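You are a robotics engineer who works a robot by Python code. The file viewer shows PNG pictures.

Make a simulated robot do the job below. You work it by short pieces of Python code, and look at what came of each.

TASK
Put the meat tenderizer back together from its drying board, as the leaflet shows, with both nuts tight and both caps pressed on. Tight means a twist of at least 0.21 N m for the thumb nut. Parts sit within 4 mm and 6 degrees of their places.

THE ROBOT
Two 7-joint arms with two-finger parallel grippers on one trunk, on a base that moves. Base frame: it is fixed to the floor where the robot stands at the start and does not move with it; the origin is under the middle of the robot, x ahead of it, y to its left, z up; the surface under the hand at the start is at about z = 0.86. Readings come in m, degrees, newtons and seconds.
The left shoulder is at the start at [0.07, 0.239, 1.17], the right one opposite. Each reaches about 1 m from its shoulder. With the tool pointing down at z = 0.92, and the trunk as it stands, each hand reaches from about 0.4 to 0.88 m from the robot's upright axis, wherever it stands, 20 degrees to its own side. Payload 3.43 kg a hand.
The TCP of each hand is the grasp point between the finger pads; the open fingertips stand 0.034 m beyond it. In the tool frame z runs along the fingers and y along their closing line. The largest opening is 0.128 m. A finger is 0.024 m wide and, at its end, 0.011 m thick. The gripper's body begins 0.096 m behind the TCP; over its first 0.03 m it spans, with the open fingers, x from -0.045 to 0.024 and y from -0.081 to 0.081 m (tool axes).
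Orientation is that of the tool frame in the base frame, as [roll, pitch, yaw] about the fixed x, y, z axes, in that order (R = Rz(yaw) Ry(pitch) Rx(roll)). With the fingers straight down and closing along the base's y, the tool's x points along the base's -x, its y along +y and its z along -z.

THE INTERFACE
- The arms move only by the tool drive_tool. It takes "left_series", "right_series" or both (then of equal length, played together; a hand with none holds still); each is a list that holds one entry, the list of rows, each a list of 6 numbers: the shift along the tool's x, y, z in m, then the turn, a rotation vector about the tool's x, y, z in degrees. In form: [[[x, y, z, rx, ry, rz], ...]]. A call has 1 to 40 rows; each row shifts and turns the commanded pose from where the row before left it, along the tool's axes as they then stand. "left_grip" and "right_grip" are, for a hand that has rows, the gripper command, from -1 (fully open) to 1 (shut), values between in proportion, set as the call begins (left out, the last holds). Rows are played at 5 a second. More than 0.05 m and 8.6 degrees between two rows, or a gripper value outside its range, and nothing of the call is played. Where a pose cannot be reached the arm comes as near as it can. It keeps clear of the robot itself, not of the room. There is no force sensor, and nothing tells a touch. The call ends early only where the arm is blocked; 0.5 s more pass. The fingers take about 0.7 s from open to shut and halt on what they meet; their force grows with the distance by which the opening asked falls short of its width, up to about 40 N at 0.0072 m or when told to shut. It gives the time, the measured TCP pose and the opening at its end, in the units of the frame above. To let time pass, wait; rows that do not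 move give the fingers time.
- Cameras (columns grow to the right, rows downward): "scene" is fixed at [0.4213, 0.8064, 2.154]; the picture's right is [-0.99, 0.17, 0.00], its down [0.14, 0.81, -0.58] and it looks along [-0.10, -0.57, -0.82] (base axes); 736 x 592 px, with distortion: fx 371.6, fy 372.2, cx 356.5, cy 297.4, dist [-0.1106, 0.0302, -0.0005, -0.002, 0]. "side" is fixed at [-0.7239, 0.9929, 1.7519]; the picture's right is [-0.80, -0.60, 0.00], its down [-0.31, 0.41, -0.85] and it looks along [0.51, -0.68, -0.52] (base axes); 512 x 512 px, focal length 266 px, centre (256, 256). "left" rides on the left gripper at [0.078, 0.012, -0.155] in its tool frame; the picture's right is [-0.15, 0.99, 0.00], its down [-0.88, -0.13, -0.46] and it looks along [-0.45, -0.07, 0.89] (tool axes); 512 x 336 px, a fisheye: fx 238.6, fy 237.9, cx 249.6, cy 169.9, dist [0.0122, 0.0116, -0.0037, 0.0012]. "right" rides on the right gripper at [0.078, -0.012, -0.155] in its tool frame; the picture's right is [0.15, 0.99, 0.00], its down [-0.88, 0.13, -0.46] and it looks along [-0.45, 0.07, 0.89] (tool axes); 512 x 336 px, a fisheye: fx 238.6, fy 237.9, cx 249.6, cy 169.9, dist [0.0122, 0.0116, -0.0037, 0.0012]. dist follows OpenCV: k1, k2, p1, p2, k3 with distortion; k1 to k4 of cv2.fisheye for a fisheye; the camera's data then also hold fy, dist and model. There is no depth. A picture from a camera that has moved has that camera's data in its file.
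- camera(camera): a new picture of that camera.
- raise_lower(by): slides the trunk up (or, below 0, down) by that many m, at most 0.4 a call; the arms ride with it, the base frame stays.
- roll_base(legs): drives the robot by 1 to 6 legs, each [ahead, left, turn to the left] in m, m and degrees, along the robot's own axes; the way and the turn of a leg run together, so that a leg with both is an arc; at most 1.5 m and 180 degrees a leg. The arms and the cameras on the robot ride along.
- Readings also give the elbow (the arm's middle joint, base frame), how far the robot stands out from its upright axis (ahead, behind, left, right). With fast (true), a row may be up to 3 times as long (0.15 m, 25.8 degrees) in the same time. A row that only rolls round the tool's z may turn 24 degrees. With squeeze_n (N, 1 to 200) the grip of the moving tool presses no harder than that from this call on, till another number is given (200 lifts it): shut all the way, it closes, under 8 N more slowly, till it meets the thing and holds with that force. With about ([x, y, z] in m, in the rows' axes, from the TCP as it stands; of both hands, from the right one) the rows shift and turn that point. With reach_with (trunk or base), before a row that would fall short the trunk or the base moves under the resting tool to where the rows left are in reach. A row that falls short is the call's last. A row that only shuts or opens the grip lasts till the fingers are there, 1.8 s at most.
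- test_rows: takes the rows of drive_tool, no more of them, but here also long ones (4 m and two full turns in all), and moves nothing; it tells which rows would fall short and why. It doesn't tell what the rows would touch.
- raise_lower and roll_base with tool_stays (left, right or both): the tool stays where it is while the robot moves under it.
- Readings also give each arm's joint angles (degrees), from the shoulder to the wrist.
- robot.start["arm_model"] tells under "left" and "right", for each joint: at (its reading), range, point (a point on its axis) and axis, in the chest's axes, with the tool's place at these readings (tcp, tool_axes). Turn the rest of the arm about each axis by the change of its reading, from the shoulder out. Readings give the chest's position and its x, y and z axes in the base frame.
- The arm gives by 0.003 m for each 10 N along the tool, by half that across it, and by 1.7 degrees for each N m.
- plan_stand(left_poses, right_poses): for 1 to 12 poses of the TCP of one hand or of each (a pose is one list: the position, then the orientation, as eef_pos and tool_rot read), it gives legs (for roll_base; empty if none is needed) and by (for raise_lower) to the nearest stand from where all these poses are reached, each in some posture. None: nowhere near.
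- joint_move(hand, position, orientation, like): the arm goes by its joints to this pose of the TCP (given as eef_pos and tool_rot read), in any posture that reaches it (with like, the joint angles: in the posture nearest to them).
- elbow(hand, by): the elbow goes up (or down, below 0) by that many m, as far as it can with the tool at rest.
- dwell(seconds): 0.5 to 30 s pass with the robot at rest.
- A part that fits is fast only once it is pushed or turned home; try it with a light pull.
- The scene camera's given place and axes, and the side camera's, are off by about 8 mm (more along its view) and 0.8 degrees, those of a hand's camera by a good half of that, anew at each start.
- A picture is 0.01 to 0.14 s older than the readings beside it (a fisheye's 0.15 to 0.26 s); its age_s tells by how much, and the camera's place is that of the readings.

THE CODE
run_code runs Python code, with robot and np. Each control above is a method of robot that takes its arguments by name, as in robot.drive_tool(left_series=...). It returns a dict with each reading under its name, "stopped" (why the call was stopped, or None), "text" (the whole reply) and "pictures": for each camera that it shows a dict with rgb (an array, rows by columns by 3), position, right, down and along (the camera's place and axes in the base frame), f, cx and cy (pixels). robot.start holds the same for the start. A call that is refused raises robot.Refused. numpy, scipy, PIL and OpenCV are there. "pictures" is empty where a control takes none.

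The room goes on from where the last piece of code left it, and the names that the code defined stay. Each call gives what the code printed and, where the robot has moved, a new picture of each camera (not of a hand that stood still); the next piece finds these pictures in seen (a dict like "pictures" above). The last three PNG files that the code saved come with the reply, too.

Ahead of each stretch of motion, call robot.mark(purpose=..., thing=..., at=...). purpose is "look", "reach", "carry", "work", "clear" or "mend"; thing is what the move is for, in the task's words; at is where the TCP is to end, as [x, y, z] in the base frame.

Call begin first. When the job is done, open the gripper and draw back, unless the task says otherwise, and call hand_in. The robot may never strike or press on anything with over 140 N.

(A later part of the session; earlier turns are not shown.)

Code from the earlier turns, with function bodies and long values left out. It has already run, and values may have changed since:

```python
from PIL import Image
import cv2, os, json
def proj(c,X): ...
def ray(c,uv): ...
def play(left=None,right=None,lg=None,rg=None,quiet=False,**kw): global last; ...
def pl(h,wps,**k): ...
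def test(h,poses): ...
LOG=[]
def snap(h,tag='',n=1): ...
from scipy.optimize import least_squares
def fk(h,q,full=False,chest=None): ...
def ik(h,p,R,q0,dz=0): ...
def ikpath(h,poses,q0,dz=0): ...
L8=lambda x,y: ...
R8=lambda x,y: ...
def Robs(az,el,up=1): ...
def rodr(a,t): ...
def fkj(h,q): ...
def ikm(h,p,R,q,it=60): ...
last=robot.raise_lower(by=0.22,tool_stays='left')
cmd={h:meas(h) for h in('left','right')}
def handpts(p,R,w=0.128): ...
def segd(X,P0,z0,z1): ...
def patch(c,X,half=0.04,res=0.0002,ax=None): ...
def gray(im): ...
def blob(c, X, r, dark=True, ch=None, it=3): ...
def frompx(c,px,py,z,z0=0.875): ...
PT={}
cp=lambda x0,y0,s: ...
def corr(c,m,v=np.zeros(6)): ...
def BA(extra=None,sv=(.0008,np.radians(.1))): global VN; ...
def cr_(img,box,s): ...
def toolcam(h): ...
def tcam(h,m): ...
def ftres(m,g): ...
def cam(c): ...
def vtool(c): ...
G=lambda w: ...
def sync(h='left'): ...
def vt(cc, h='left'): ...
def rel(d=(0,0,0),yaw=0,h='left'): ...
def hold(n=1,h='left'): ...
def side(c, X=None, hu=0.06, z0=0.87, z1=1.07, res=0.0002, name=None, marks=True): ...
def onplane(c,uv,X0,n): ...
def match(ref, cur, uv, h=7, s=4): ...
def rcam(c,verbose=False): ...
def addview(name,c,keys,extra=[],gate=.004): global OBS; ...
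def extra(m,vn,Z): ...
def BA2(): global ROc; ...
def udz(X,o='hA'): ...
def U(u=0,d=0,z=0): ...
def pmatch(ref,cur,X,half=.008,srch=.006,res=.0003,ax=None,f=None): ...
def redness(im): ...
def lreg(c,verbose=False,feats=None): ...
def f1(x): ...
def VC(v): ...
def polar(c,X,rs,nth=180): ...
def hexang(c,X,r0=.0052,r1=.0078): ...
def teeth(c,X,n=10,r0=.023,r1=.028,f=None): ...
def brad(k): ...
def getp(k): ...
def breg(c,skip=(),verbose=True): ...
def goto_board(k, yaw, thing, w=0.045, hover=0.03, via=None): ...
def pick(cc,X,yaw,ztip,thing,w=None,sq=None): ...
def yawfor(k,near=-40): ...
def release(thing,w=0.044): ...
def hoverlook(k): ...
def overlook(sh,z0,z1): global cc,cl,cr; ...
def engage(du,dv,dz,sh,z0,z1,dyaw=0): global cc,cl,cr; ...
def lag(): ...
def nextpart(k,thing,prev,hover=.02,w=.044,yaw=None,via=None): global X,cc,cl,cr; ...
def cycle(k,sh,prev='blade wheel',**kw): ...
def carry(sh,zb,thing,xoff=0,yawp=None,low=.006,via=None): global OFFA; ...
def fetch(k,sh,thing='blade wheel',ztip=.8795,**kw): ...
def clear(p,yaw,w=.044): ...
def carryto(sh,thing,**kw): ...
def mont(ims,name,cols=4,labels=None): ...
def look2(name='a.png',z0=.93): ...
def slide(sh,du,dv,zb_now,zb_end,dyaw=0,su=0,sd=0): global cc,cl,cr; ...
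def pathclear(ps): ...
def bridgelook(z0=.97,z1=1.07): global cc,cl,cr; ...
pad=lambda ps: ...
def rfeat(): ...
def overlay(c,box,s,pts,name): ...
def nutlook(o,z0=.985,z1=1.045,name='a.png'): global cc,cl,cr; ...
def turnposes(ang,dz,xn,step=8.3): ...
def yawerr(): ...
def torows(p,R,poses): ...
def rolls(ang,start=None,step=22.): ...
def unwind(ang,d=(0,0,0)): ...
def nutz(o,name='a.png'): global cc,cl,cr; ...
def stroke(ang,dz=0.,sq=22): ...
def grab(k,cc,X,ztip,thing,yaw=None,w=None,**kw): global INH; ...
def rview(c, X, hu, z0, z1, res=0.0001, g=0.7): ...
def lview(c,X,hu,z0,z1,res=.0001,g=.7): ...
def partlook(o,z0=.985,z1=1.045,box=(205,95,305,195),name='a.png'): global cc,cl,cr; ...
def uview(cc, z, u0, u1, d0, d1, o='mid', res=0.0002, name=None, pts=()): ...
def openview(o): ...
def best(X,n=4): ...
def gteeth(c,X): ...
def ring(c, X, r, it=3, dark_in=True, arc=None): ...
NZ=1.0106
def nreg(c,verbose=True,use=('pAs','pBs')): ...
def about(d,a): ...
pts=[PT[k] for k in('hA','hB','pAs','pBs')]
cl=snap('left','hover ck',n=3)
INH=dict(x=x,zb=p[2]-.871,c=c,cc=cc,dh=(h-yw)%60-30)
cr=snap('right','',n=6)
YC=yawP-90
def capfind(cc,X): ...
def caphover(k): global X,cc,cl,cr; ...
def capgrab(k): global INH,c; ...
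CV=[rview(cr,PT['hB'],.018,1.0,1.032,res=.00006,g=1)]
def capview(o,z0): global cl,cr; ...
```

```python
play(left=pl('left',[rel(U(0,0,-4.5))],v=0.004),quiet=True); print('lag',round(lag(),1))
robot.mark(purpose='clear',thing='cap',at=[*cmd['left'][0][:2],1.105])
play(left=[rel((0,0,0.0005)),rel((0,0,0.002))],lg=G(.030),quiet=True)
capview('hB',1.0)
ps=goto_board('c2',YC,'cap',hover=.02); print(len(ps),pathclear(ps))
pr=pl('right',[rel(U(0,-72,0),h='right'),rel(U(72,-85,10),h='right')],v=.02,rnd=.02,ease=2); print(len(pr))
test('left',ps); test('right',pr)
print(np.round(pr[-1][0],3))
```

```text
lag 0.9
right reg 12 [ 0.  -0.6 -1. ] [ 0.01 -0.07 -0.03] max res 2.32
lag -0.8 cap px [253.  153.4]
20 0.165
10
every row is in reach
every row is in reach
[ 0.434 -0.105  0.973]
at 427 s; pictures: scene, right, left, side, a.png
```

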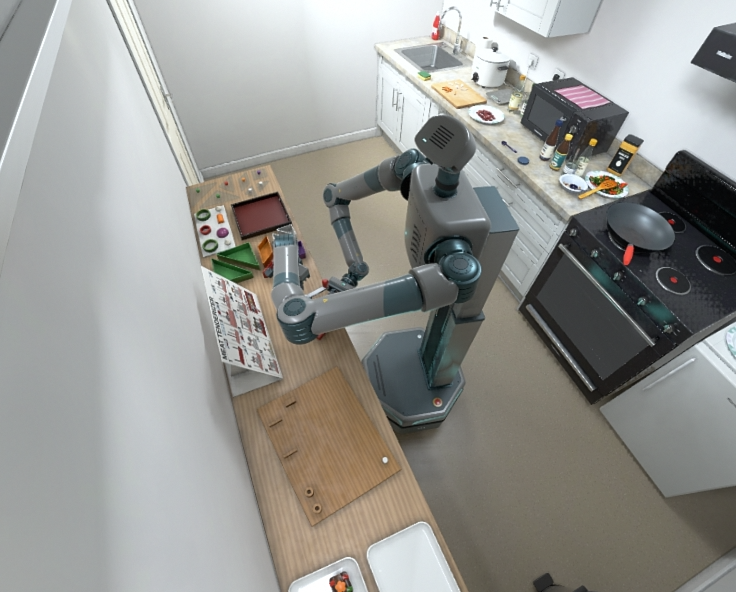

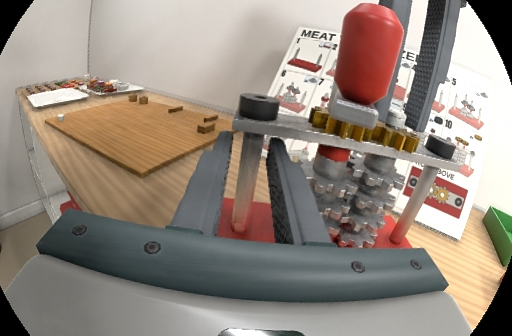

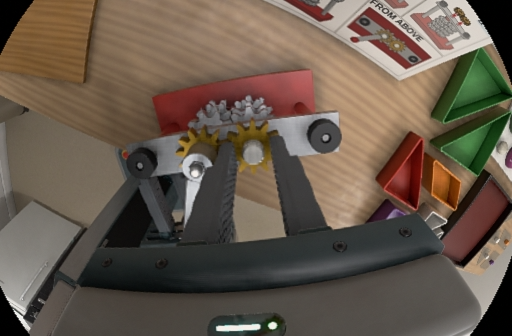

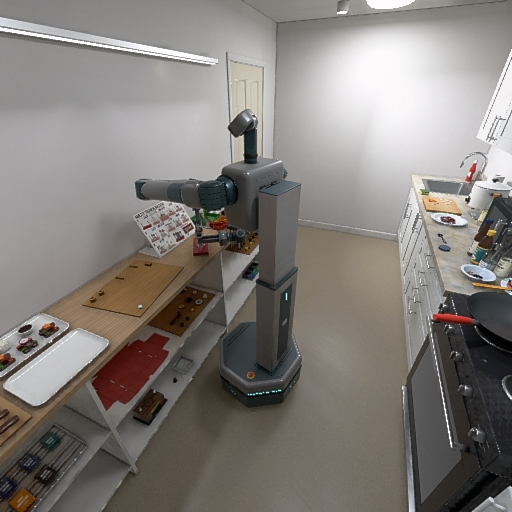

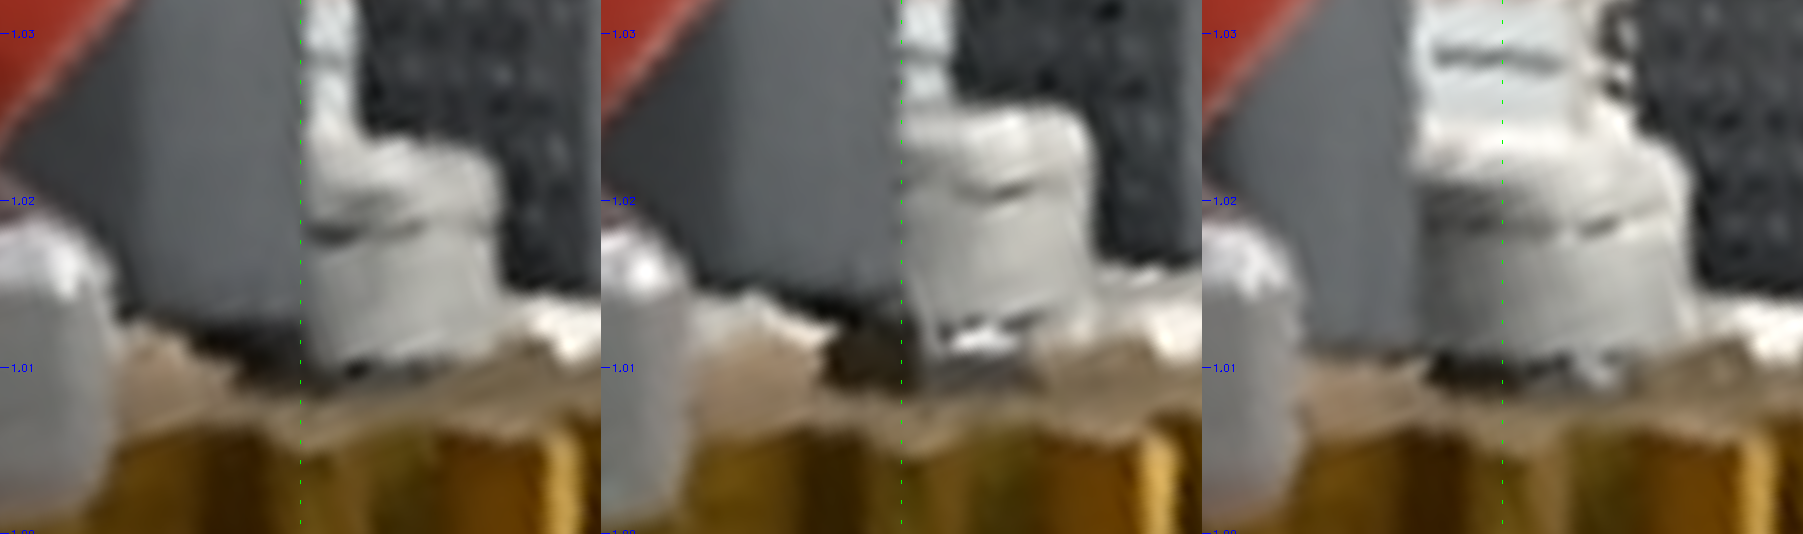

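```python
robot.mark(purpose='reach',thing='cap',at=[*PT['c2'][:2],.907])
play(left=ps,right=pr)
cl=snap('left','hover c2',n=3); cc=cam(cl); p,R=vt(cc); X=capfind(cc,PT['c2'])
print('seen-cmd',np.round((p-cmd['left'][0])*1e3,1),'cap',np.round(X,4),'in tool',np.round(R.T@(X-p)*1e3,1))
mont([cv2.resize(cl['rgb'],None,fx=2,fy=2,interpolation=cv2.INTER_CUBIC),patch(cc,X,.03,.0001)],'a.png')
cr=snap('right','',n=4); cr['reg']=cam(cr)
side(cr,hu=.12,z0=.96,z1=1.08,res=.00015,name='b.png')
```

```text
left t 432.8 p [0.3049 0.5616 0.9365] err mm [ 3.4  1.6 -1.5] rot err [-0.2 -0.1 -0.2] w 0.0298 q [72.4, 95.6, -112.7, 119.3, 69.2, -54.6, -102.9]
right t 432.8 p [ 0.4329 -0.1057  0.9729] err mm [-0.9 -1.2 -0.5] rot err [0.1 0.1 0.3] w 0.0287 q [49.8, 49.9, -121.7, 117.1, -89.0, -55.4, -48.7]
seen-cmd [ 3.9  0.  -0.4] cap [0.3055 0.5587 0.8825] in tool [-0.9  0.7 55.1]
at 433 s; pictures: scene, right, left, side, a.png, b.png
```

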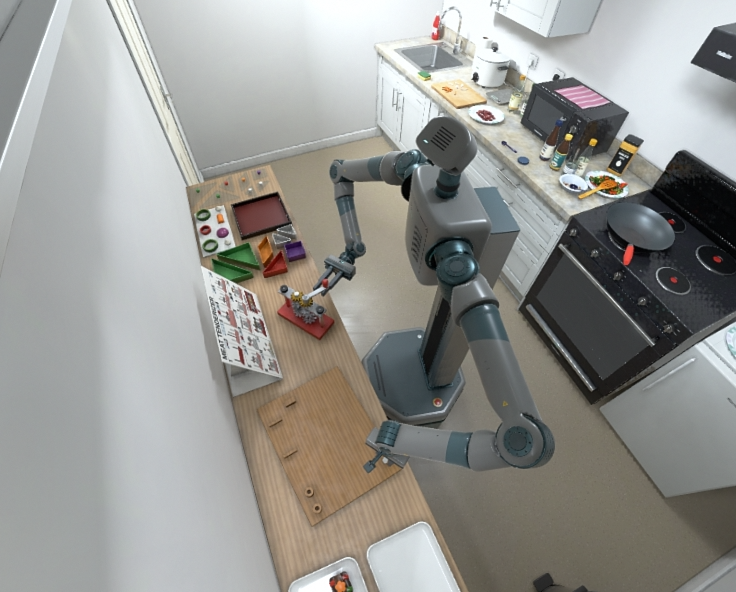

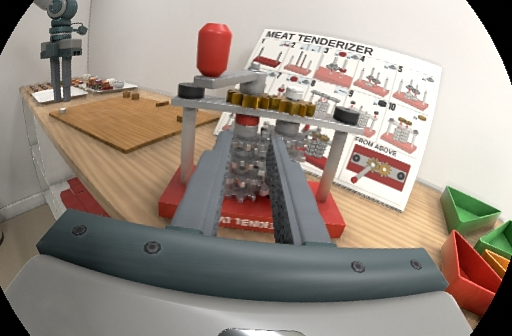

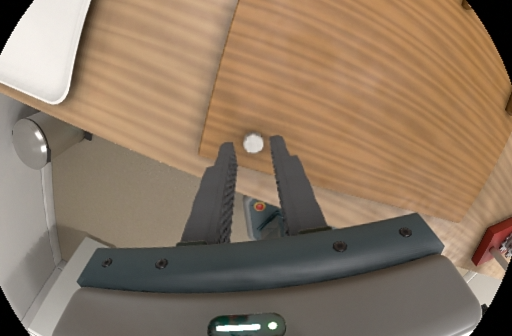

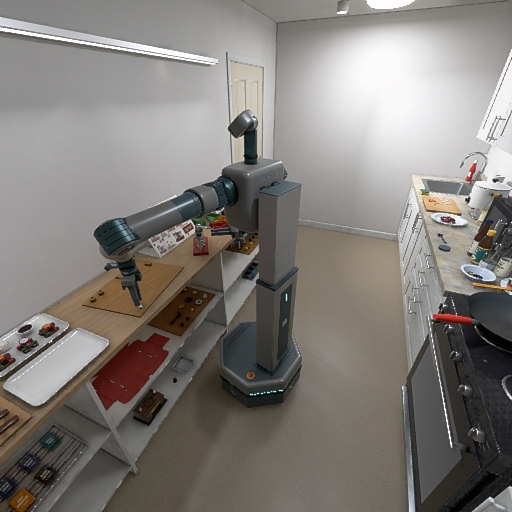

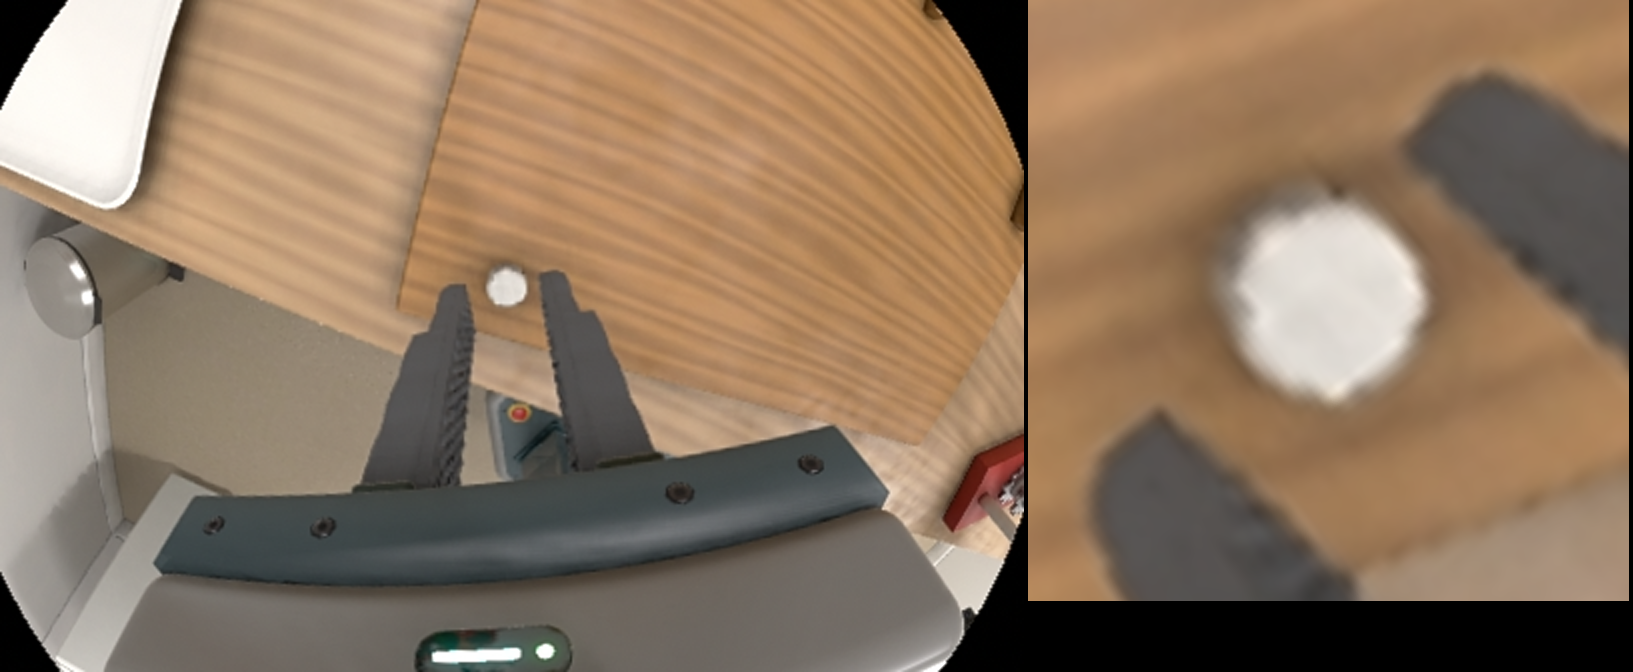

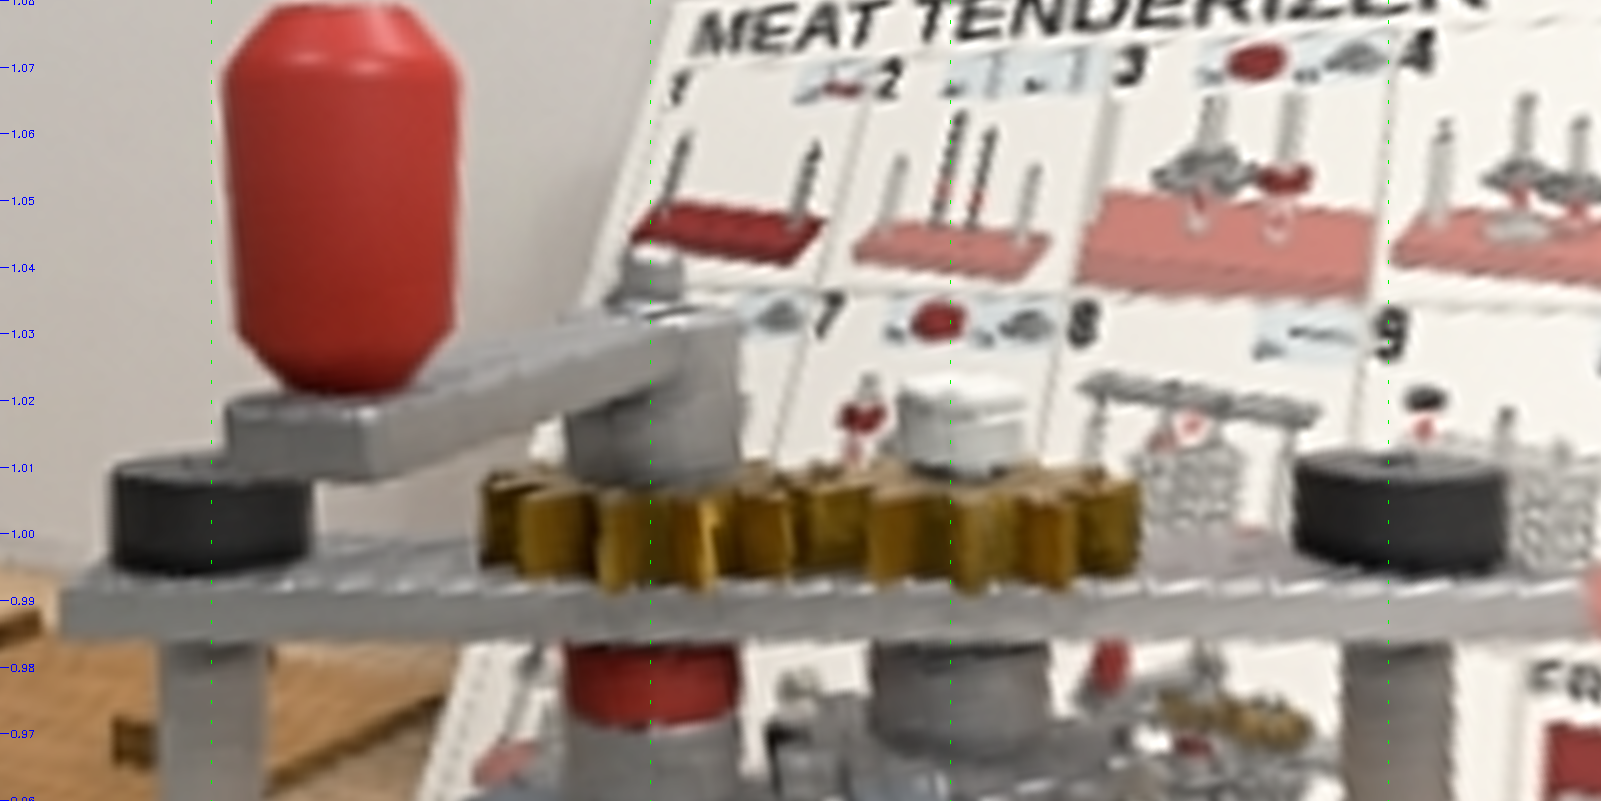

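```python
RREF=cam(cr); RREFim=cr['rgb'].copy()
RF=[PT['pAs']*[1,1,0]+[0,0,1.003],PT['pBs']*[1,1,0]+[0,0,1.003],PT['hB']*[1,1,0]+[0,0,1.0]+U(0,-20),PT['pAs']*[1,1,0]+[0,0,.90],PT['pBs']*[1,1,0]+[0,0,.895]]
def rcam(c,verbose=False):
    if 'reg' in c: return c['reg']
    ob=[(X,)+match(RREFim,c['rgb'],proj(RREF,X)) for X in RF]; ob=[o for o in ob if o[2]>.85]
    X=np.array([o[0] for o in ob]);Uv=np.array([o[1] for o in ob])
    s=least_squares(lambda v:np.r_[((proj(corr(RREF,v),X)-Uv)/.1).ravel(),v[:3]/.001,v[3:]/np.radians(.2)],np.zeros(6),loss='soft_l1',x_scale=1e-3)
    d=corr(RREF,s.x); d['rgb']=c['rgb']; print('right reg',len(ob),np.round(s.x[:3]*1e3,1),np.round(np.abs(proj(d,X)-Uv).max(),2)); c['reg']=d; return d
for c_ in [c for c in LOG if c['h']=='left' and c['tag']=='part'][-2:]:
    c2=nreg(c_,False); uv,Y=blob(c2,PT['hA']*[1,1,0]+[0,0,1.043],.0033,dark=False,it=4); print('tip A',udz(Y,'hA'))
capgrab('c2')
assert .015<last['left_gripper_width']<.022
ps=carry('A',INH['zb'],'cap',xoff=INH['x'][0],yawp=YC,low=.005); print(len(ps),pathclear(ps))
t=robot.test_rows(left_series=[torows(*cmd['left'],ps)])['text']; assert t.startswith('every'),t
play(left=ps)
partlook('hA',1.015,1.075,box=(205,105,305,205))
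cc=nreg(cl); p,R=vt(cc); print('nreg part',udz(p+R@INH['x'],'hA'))
uview(cc,NZ,-.125,.125,-.04,.04,res=.00014,pts=pts,name='b.png')
```

```text
tip A [  -0.6   -0.4 1043. ]
tip A [  -0.7   -0.9 1043. ]
move [  0.1  -1.3 -30.4] turn 0.3
left t 434.6 p [0.3041 0.5611 0.9069] err mm [ 2.5  2.4 -0.7] rot err [-0.3 -0.  -0.6] w 0.018 q [69.6, 92.4, -114.8, 116.3, 67.0, -49.9, -100.8]
in hand [ 0.4  0.6 21.3] tcp z 0.9038 meas z 0.9069
21 0.162
left t 440.2 p [ 0.502  -0.018   1.0802] err mm [-1.2  1.2 -0.3] rot err [-0.1 -0.  -0.2] w 0.018 q [85.2, 15.2, -95.0, 109.1, 83.4, -85.4, -38.6]
part [  -2.3    3.  1059. ] yaw -132.8 lag -0.3
right reg 5 [ 1.5 -0.6 -0.2] 1.39
rview right dir (u,d) [1. 0.]
nut reg [0.4 2.8 1.1] [-0.07  0.01  0.06] [[0.01, 0.02], [-0.01, 0.01]]
nreg part [  -2.4   -0.2 1059.5]
at 440 s; pictures: scene, right, left, side, c.png, a.png, b.png
```

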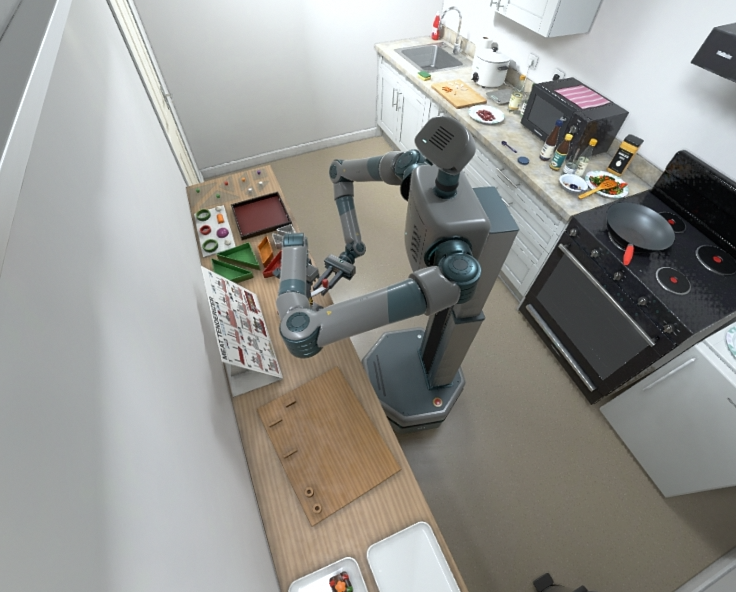

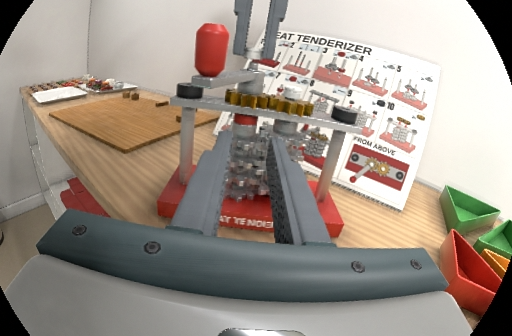

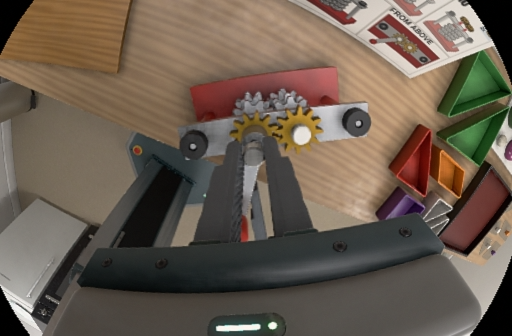

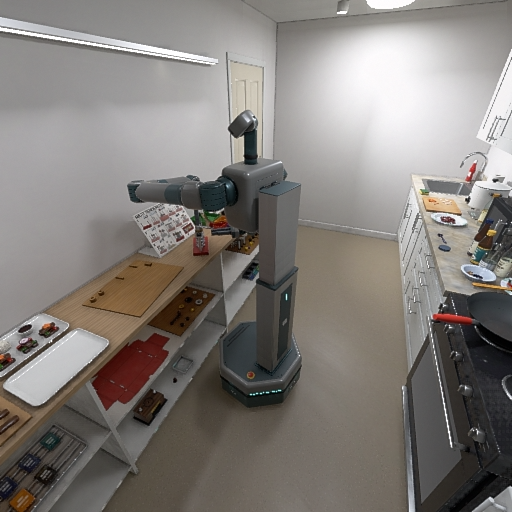

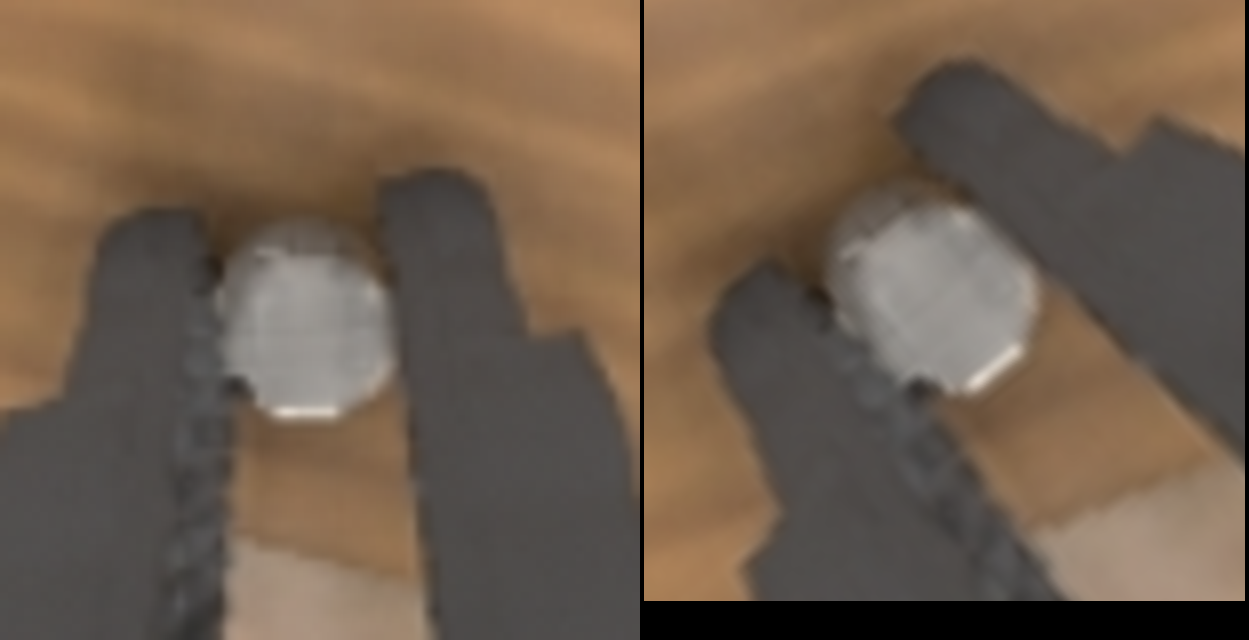

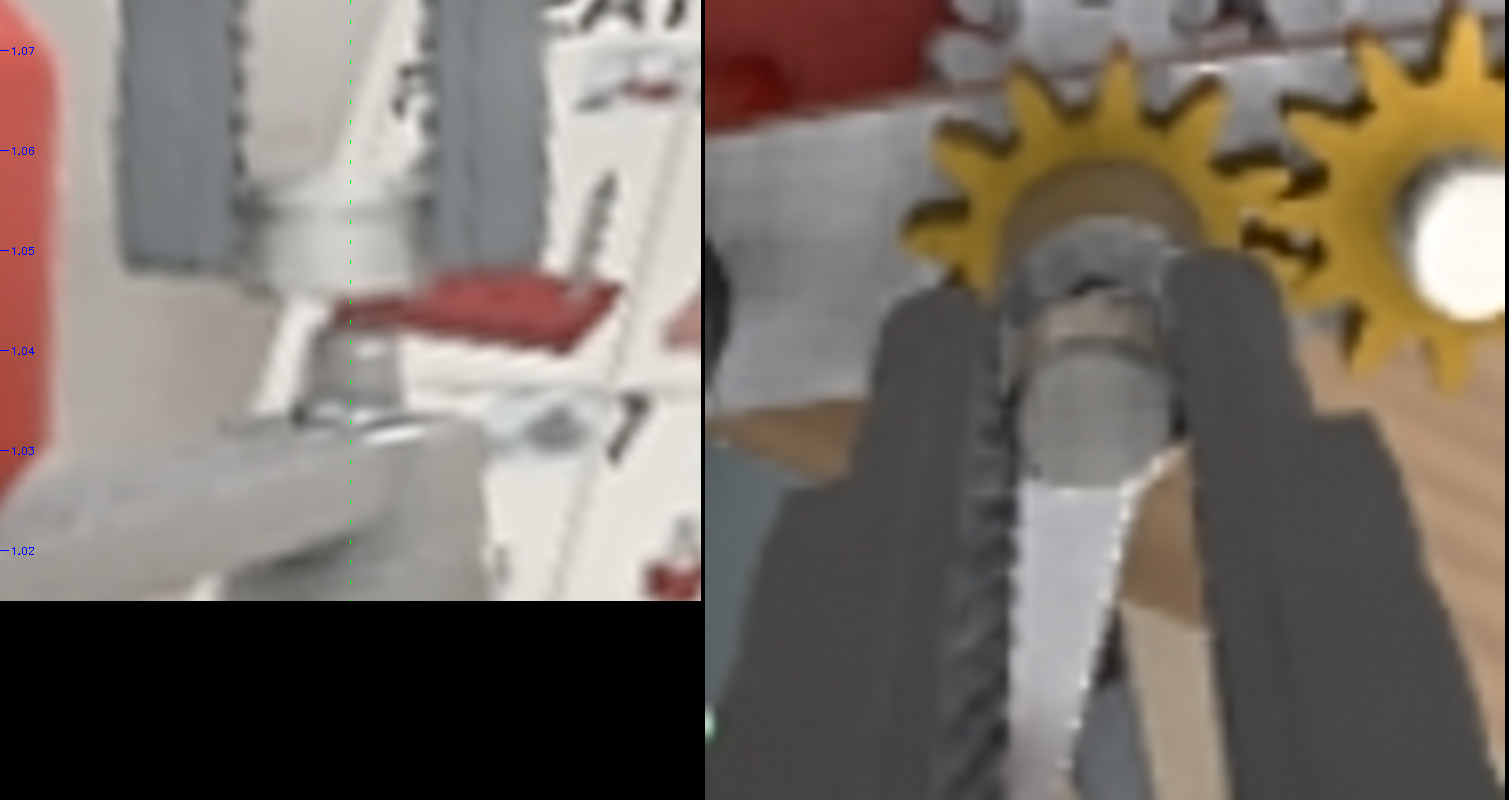

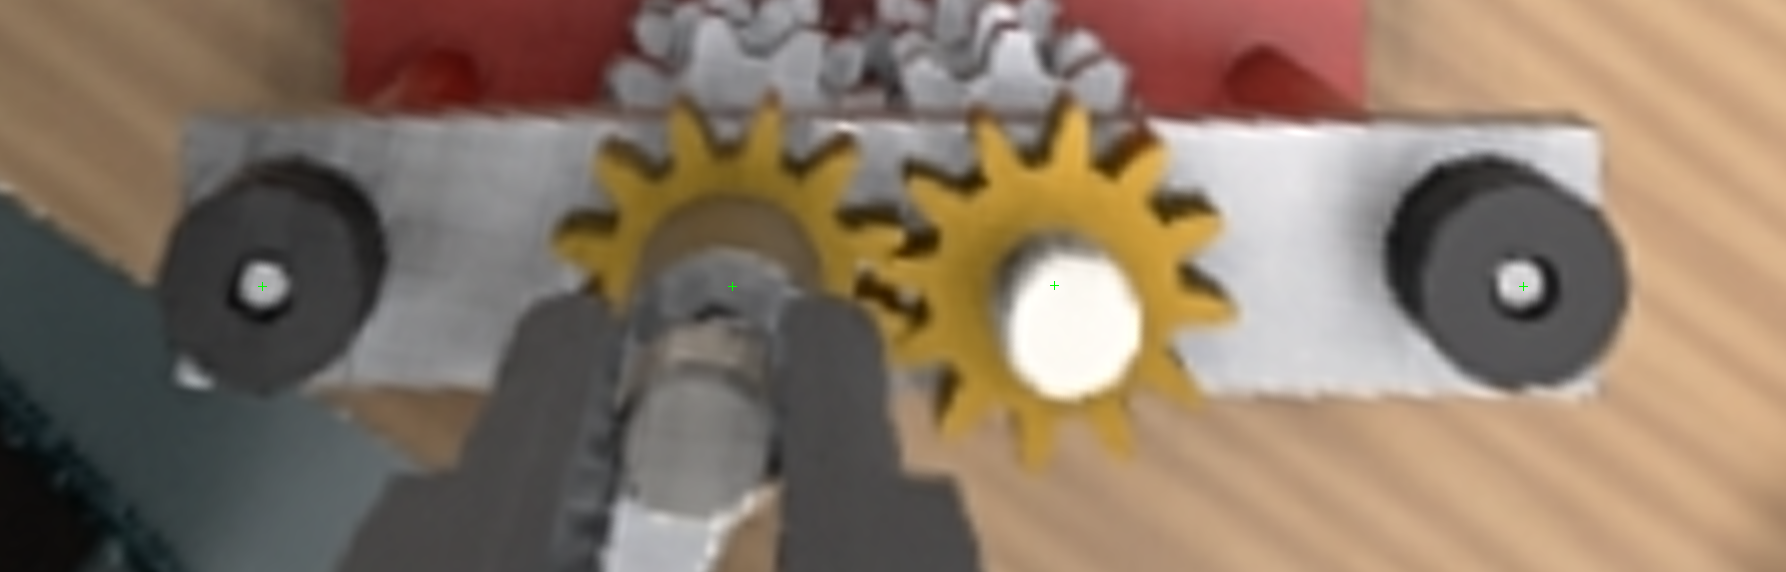

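```python
l0=lag()
play(left=pl('left',[rel(U(2.0,-.5,-1.2)),rel(U(2.0,-.5,-9))],v=0.003,rnd=.0008))
print('lag',round(l0,1),round(lag(),1))
CV=[]; capview('hA',1.023)
cc=nreg(cl); p,R=vt(cc); print('nreg part',udz(p+R@INH['x'],'hA'))
```

```text
left t 441.5 p [ 0.5038 -0.0199  1.0712] err mm [-0.6  1.  -0.3] rot err [-0.1 -0.1 -0.2] w 0.018 q [85.5, 14.9, -96.4, 108.7, 83.2, -84.2, -38.6]
lag -0.3 -0.3
right reg 5 [ 1.1 -0.9 -0.9] 1.44
lag -0.3 cap px [250.1 173.7]
nut reg [-0.3  3.6 -1.4] [-0.08 -0.    0.15] [[-0.03, 0.02], [0.03, 0.01]]
nreg part [  -0.4   -0.2 1053.2]
at 441 s; pictures: scene, right, left, side, a.png
```

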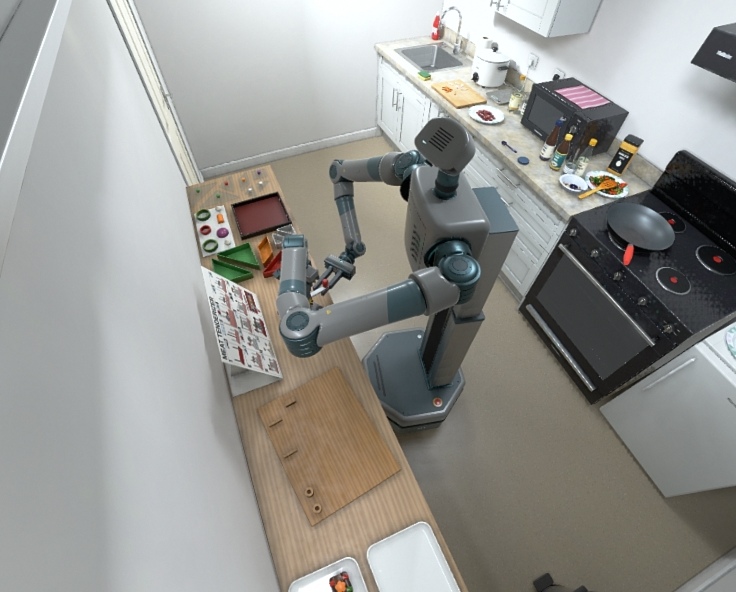

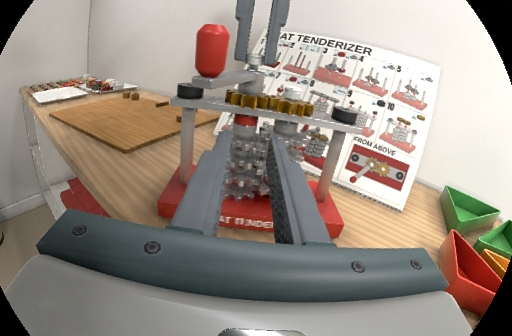

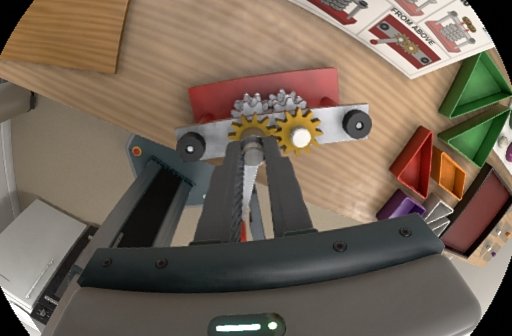

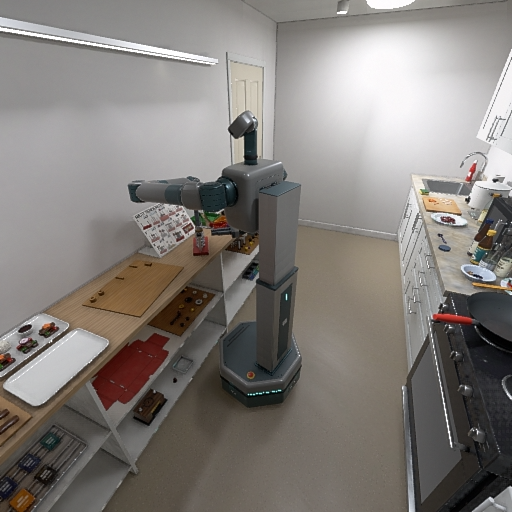

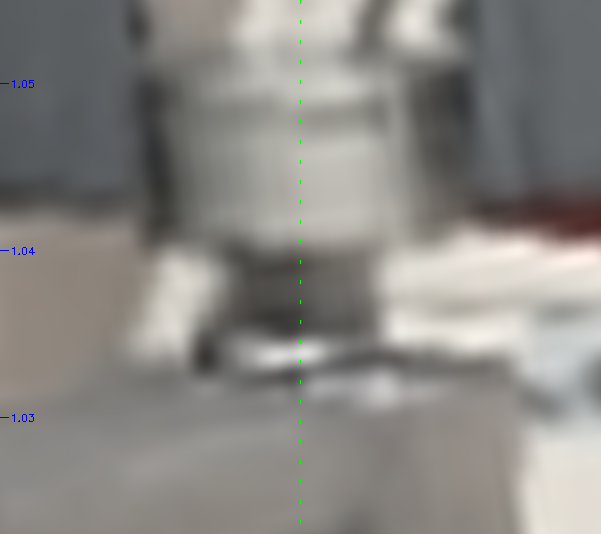

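```python
robot.mark(purpose='work',thing='cap',at=[*PT['hA'][:2],1.066])
play(left=pl('left',[rel(U(0,-.2,-10))],v=0.003))
capview('hA',1.023)
```

```text
left t 442.5 p [ 0.5027 -0.019   1.0701] err mm [-1.5  2.1  8.6] rot err [-0.1 -0.2 -0.3] w 0.018 q [85.3, 14.8, -96.5, 108.4, 82.8, -84.1, -38.7]
right reg 5 [ 1.  -0.8 -1.2] 0.87
lag 8.6 cap px [250.4 174. ]
at 443 s; pictures: scene, right, side, a.png
```

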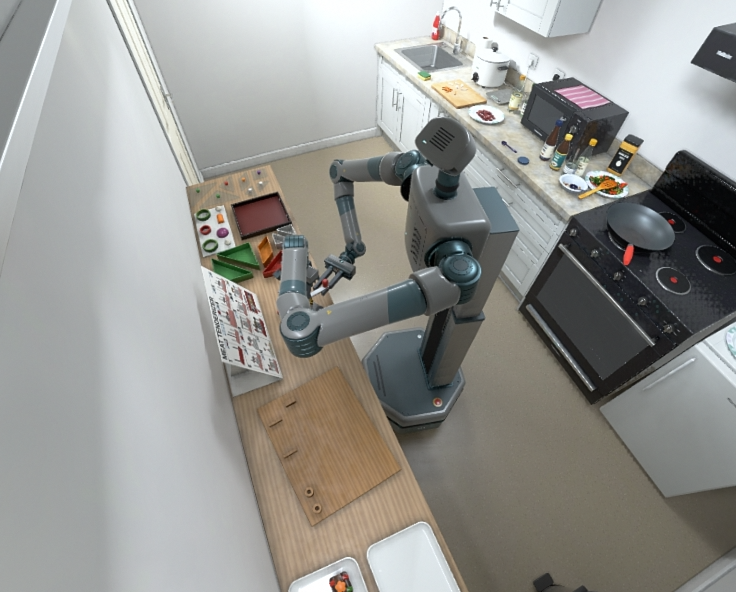

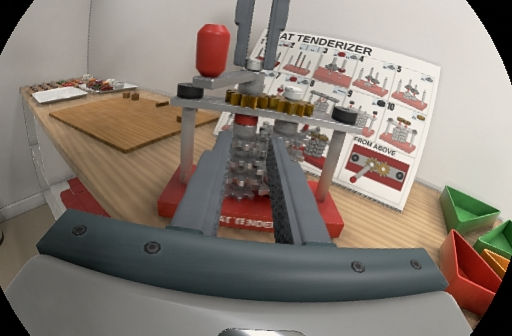

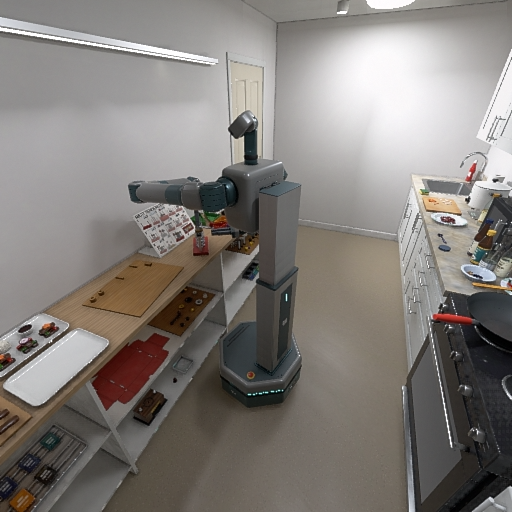

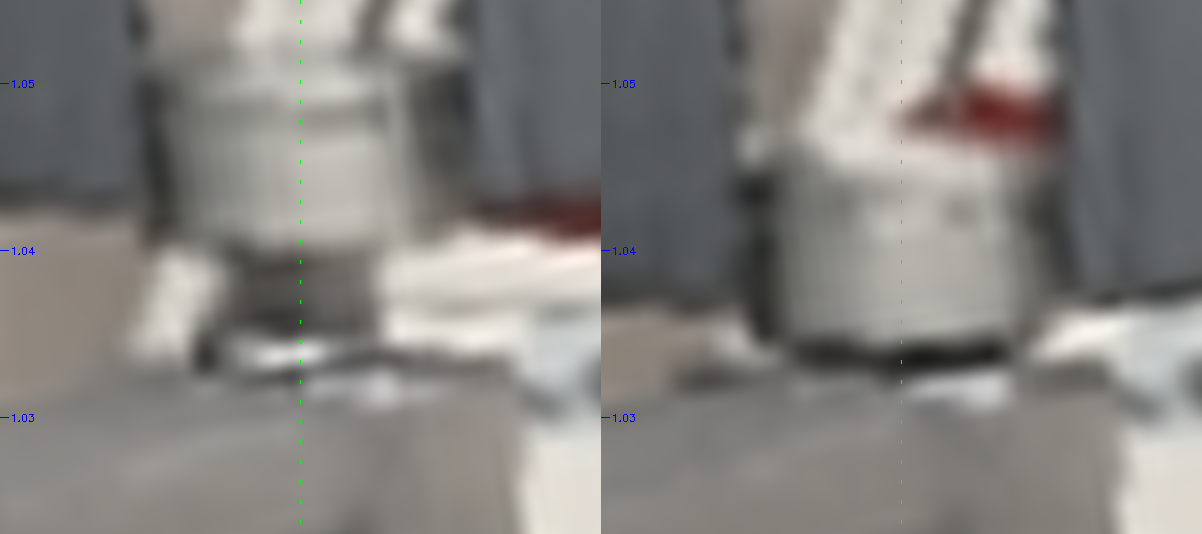

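```python
play(left=pl('left',[rel(U(0,0,-7))],v=0.003))
capview('hA',1.023); L=lag()
play(left=pl('left',[rel(U(0,0,17.5))],v=0.006))
capview('hA',1.023)
```

```text
left t 443.4 p [ 0.5029 -0.0194  1.07  ] err mm [-1.3  1.7 15.5] rot err [-0.2 -0.5 -0.4] w 0.018 q [85.2, 14.8, -96.4, 108.2, 82.6, -84.0, -38.8]
right reg 5 [ 0.5 -0.8 -1.3] 0.6
lag 15.5 cap px [250.5 173.8]
left t 445.0 p [ 0.5036 -0.02    1.0706] err mm [-0.6  1.1 -1.4] rot err [-0.1 -0.2 -0.4] w 0.018 q [85.4, 14.8, -96.2, 108.6, 83.0, -84.4, -38.5]
right reg 5 [ 1.7 -1.2 -0.2] 1.97
lag -1.4 cap px [250.5 173.3]
at 445 s; pictures: scene, right, side, a.png
```

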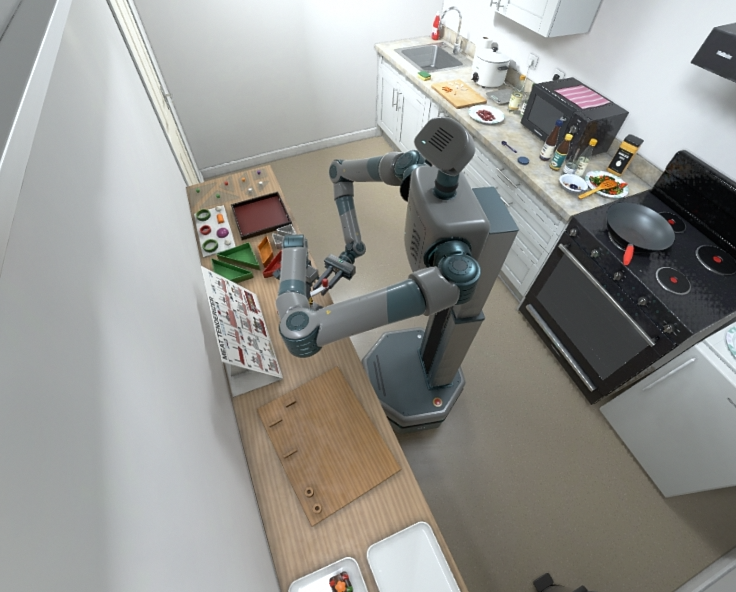

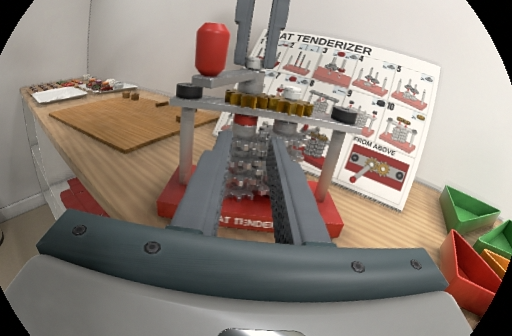

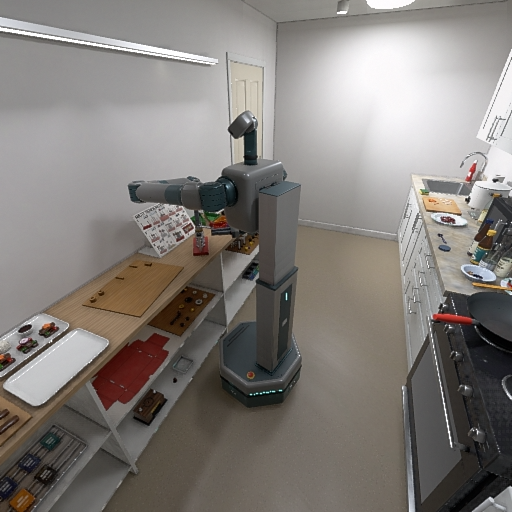

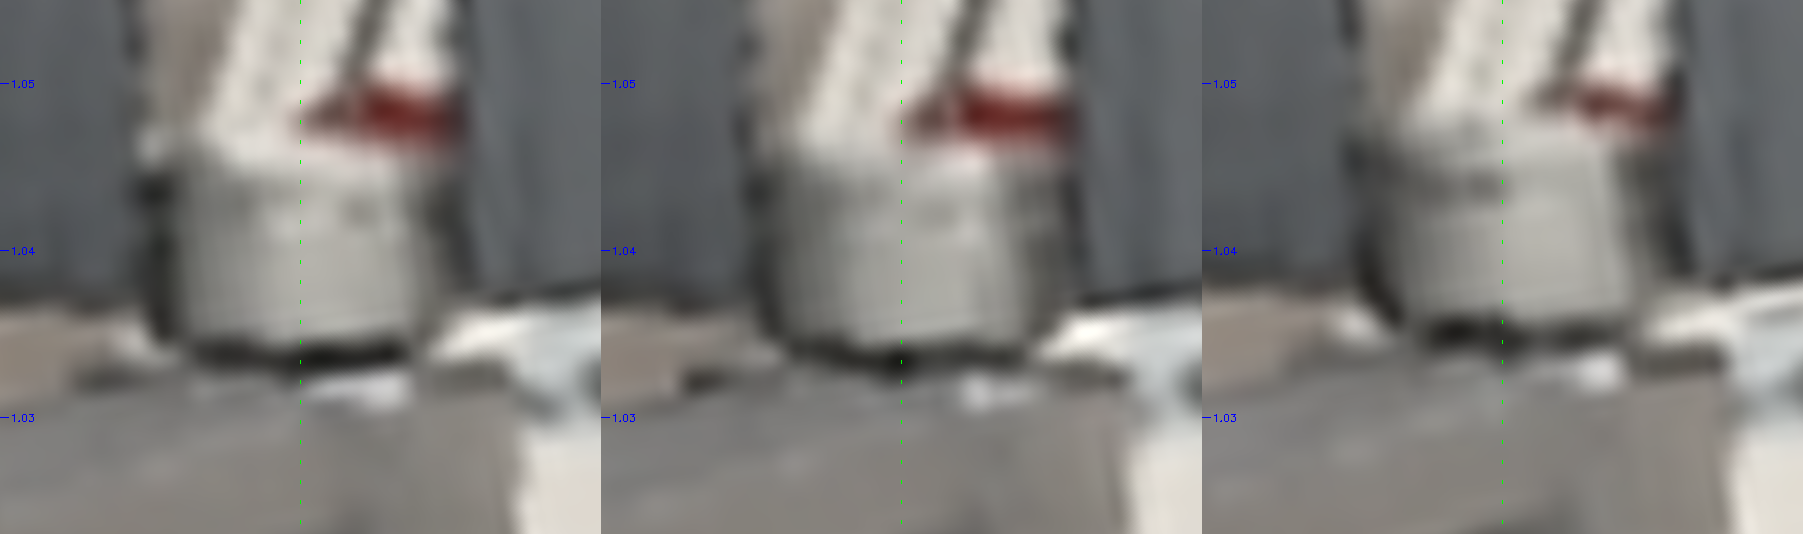

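```python
cc=nreg(cl); rc=rcam(cr)
im=cr['rgb'].astype(int); m=((im[...,0]-im[...,1]>70)&(im[...,0]>90)); m[:, :180]=0; m[:,240:]=0; m[85:]=0
ys,xs=np.nonzero(m); print(xs.min(),xs.max(),ys.min(),ys.max())
uvk=np.array([xs.mean(),ys.mean()]); d=ray(rc,uvk); A=PT['hA'][:2]
for L in(.088,.092):
    ts=np.linspace(.1,.25,3000); P=rc['position']+ts[:,None]*d; i=np.abs(np.linalg.norm(P[:,:2]-A,axis=1)-L).argmin(); q=udz(P[i],'hA'); print(L,q,np.degrees(np.arctan2(q[1],q[0])))
c186=LOG[186]
mont([cr_(cr['rgb'],(335,130,425,200),9),cr_(c186['rgb'],(295,15,405,90),8)],'a.png')
uview(cc,1.033,-.09,.04,-.11,.03,res=.0002,pts=pts,name='b.png')
```

```text
nut reg [-0.6  1.6  1.9] [-0.04 -0.02  0.21] [[0.02, 0.0], [-0.03, 0.02]]
197 229 23 73
0.088 [ -30.2  -82.7 1051.9] -110.06094644617762
0.092 [ -29.4  -87.2 1051.8] -108.63184076099392
at 445 s; pictures: a.png, b.png
```

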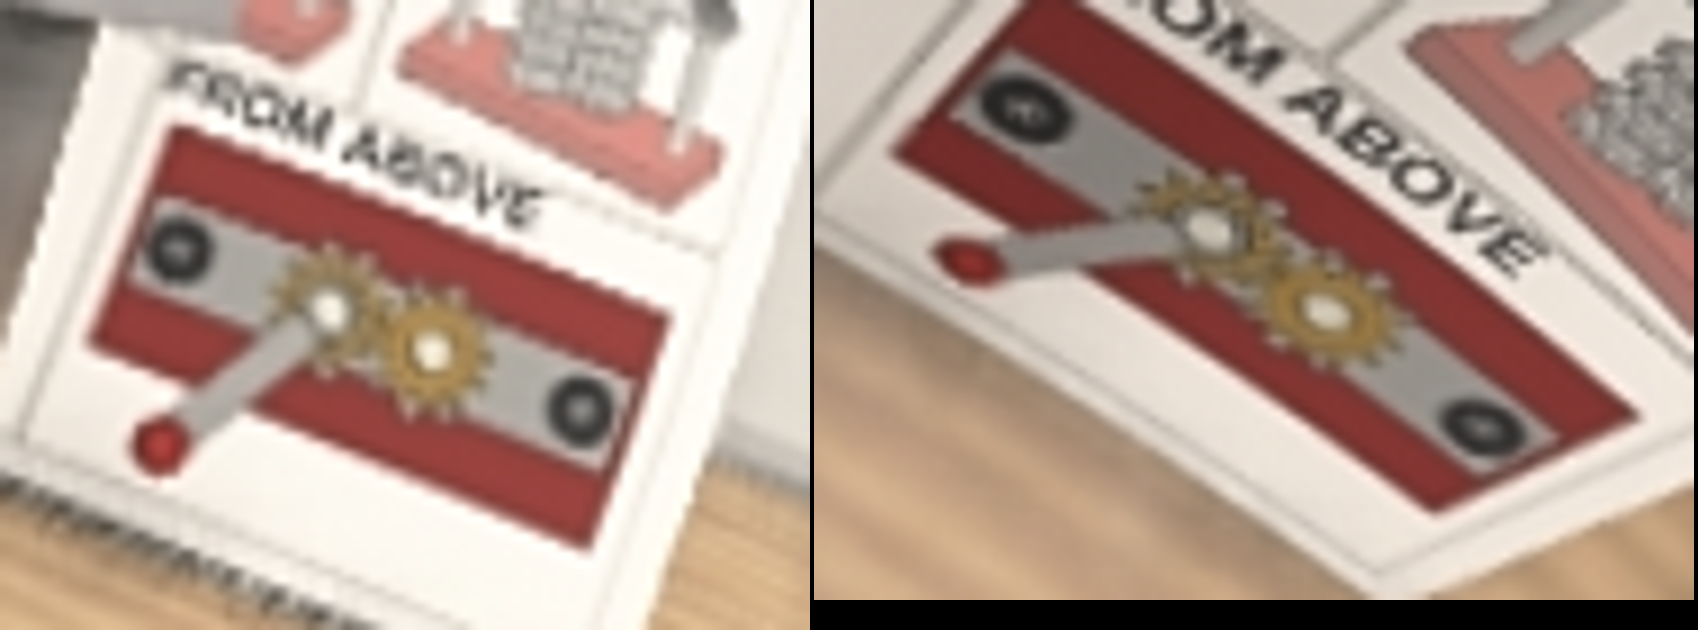

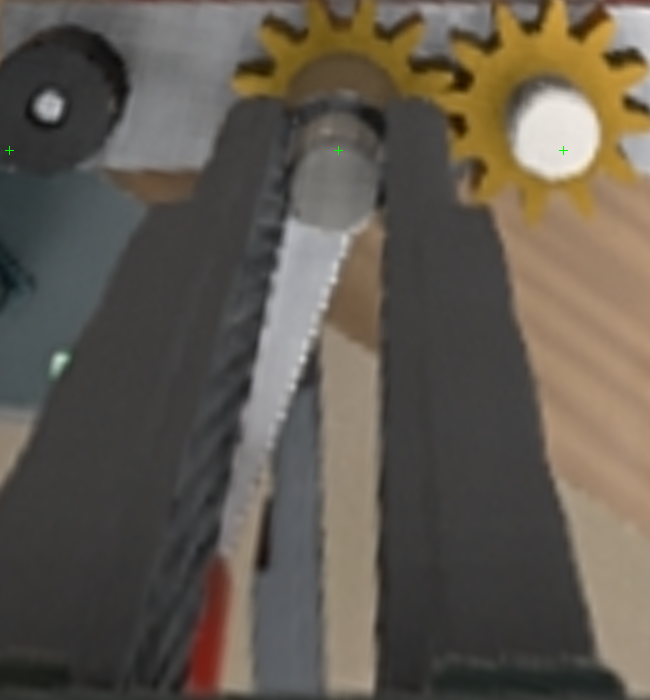

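```python
play(left=pl('left',[rel(U(0,0,-1.5),-9.5),rel(U(0,0,-5),-9.5)],v=0.003,w=4,rnd=.002)); print('lag',round(lag(),1),'yawerr',round(yawerr(),2))
robot.mark(purpose='clear',thing='cap',at=[.44,.17,1.15])
play(left=[rel((0,0,0.001)),rel((0,0,0.003))],lg=G(.05),quiet=True)
capview('hA',1.023)
def crankang():
    rc=rcam(cr); im=cr['rgb'].astype(int); m=((im[...,0]-im[...,1]>70)&(im[...,0]>90)); m[:, :150]=0; m[:,240:]=0; m[85:]=0
    ys,xs=np.nonzero(m); d=ray(rc,np.array([xs.mean(),ys.mean()])); ts=np.linspace(.1,.25,3000); P=rc['position']+ts[:,None]*d
    i=np.abs(np.linalg.norm(P[:,:2]-PT['hA'][:2],axis=1)-.09).argmin(); q=udz(P[i],'hA'); print('knob',q,round(np.degrees(np.arctan2(q[1],q[0])),1))
crankang()
side(cr,hu=.12,z0=.96,z1=1.08,res=.00015,name='b.png')
```

```text
left t 446.5 p [ 0.5034 -0.0203  1.0699] err mm [-0.8  0.8  2.9] rot err [ 0.  -0.5 -0.3] w 0.018 q [85.5, 14.7, -96.6, 108.7, 82.7, -84.1, -47.9]
lag 2.9 yawerr -0.33
right reg 5 [ 1.6 -3.8  1.3] 1.75
Traceback (most recent call last):
  File "code141", line 4, in <module>
    capview('hA',1.023)
    ~~~~~~~^^^^^^^^^^^^
  File "code131", line 6, in capview
    Image.fromarray(np.hstack(CV[-3:])).save('a.png'); print('lag',round(lag(),1),'cap px',np.round(proj(cam(cl),capfind(cam(cl),vt(cam(cl))[0]+vt(cam(cl))[1]@INH['x'])),1))
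                                                                                                                                 ~~^^^^^^^^^
  File "code22", line 17, in vt
    t=tcam(h,MNT[h]); R=Rc(cc)@Rc(t).T; return cc['position']-R@t['position'],R
  File "code20", line 7, in tcam
    c=dict(P[h]); Q=QT[h]; c.update(position=TN[h].copy(),right=Q[:,0],down=Q[:,1],along=Q[:,2]); return corr(c,m)
           ~^^^
IndexError: only integers, slices (`:`), ellipsis (`...`), numpy.newaxis (`None`) and integer or boolean arrays are valid indices
at 447 s; pictures: scene, right, left, side, a.png
```

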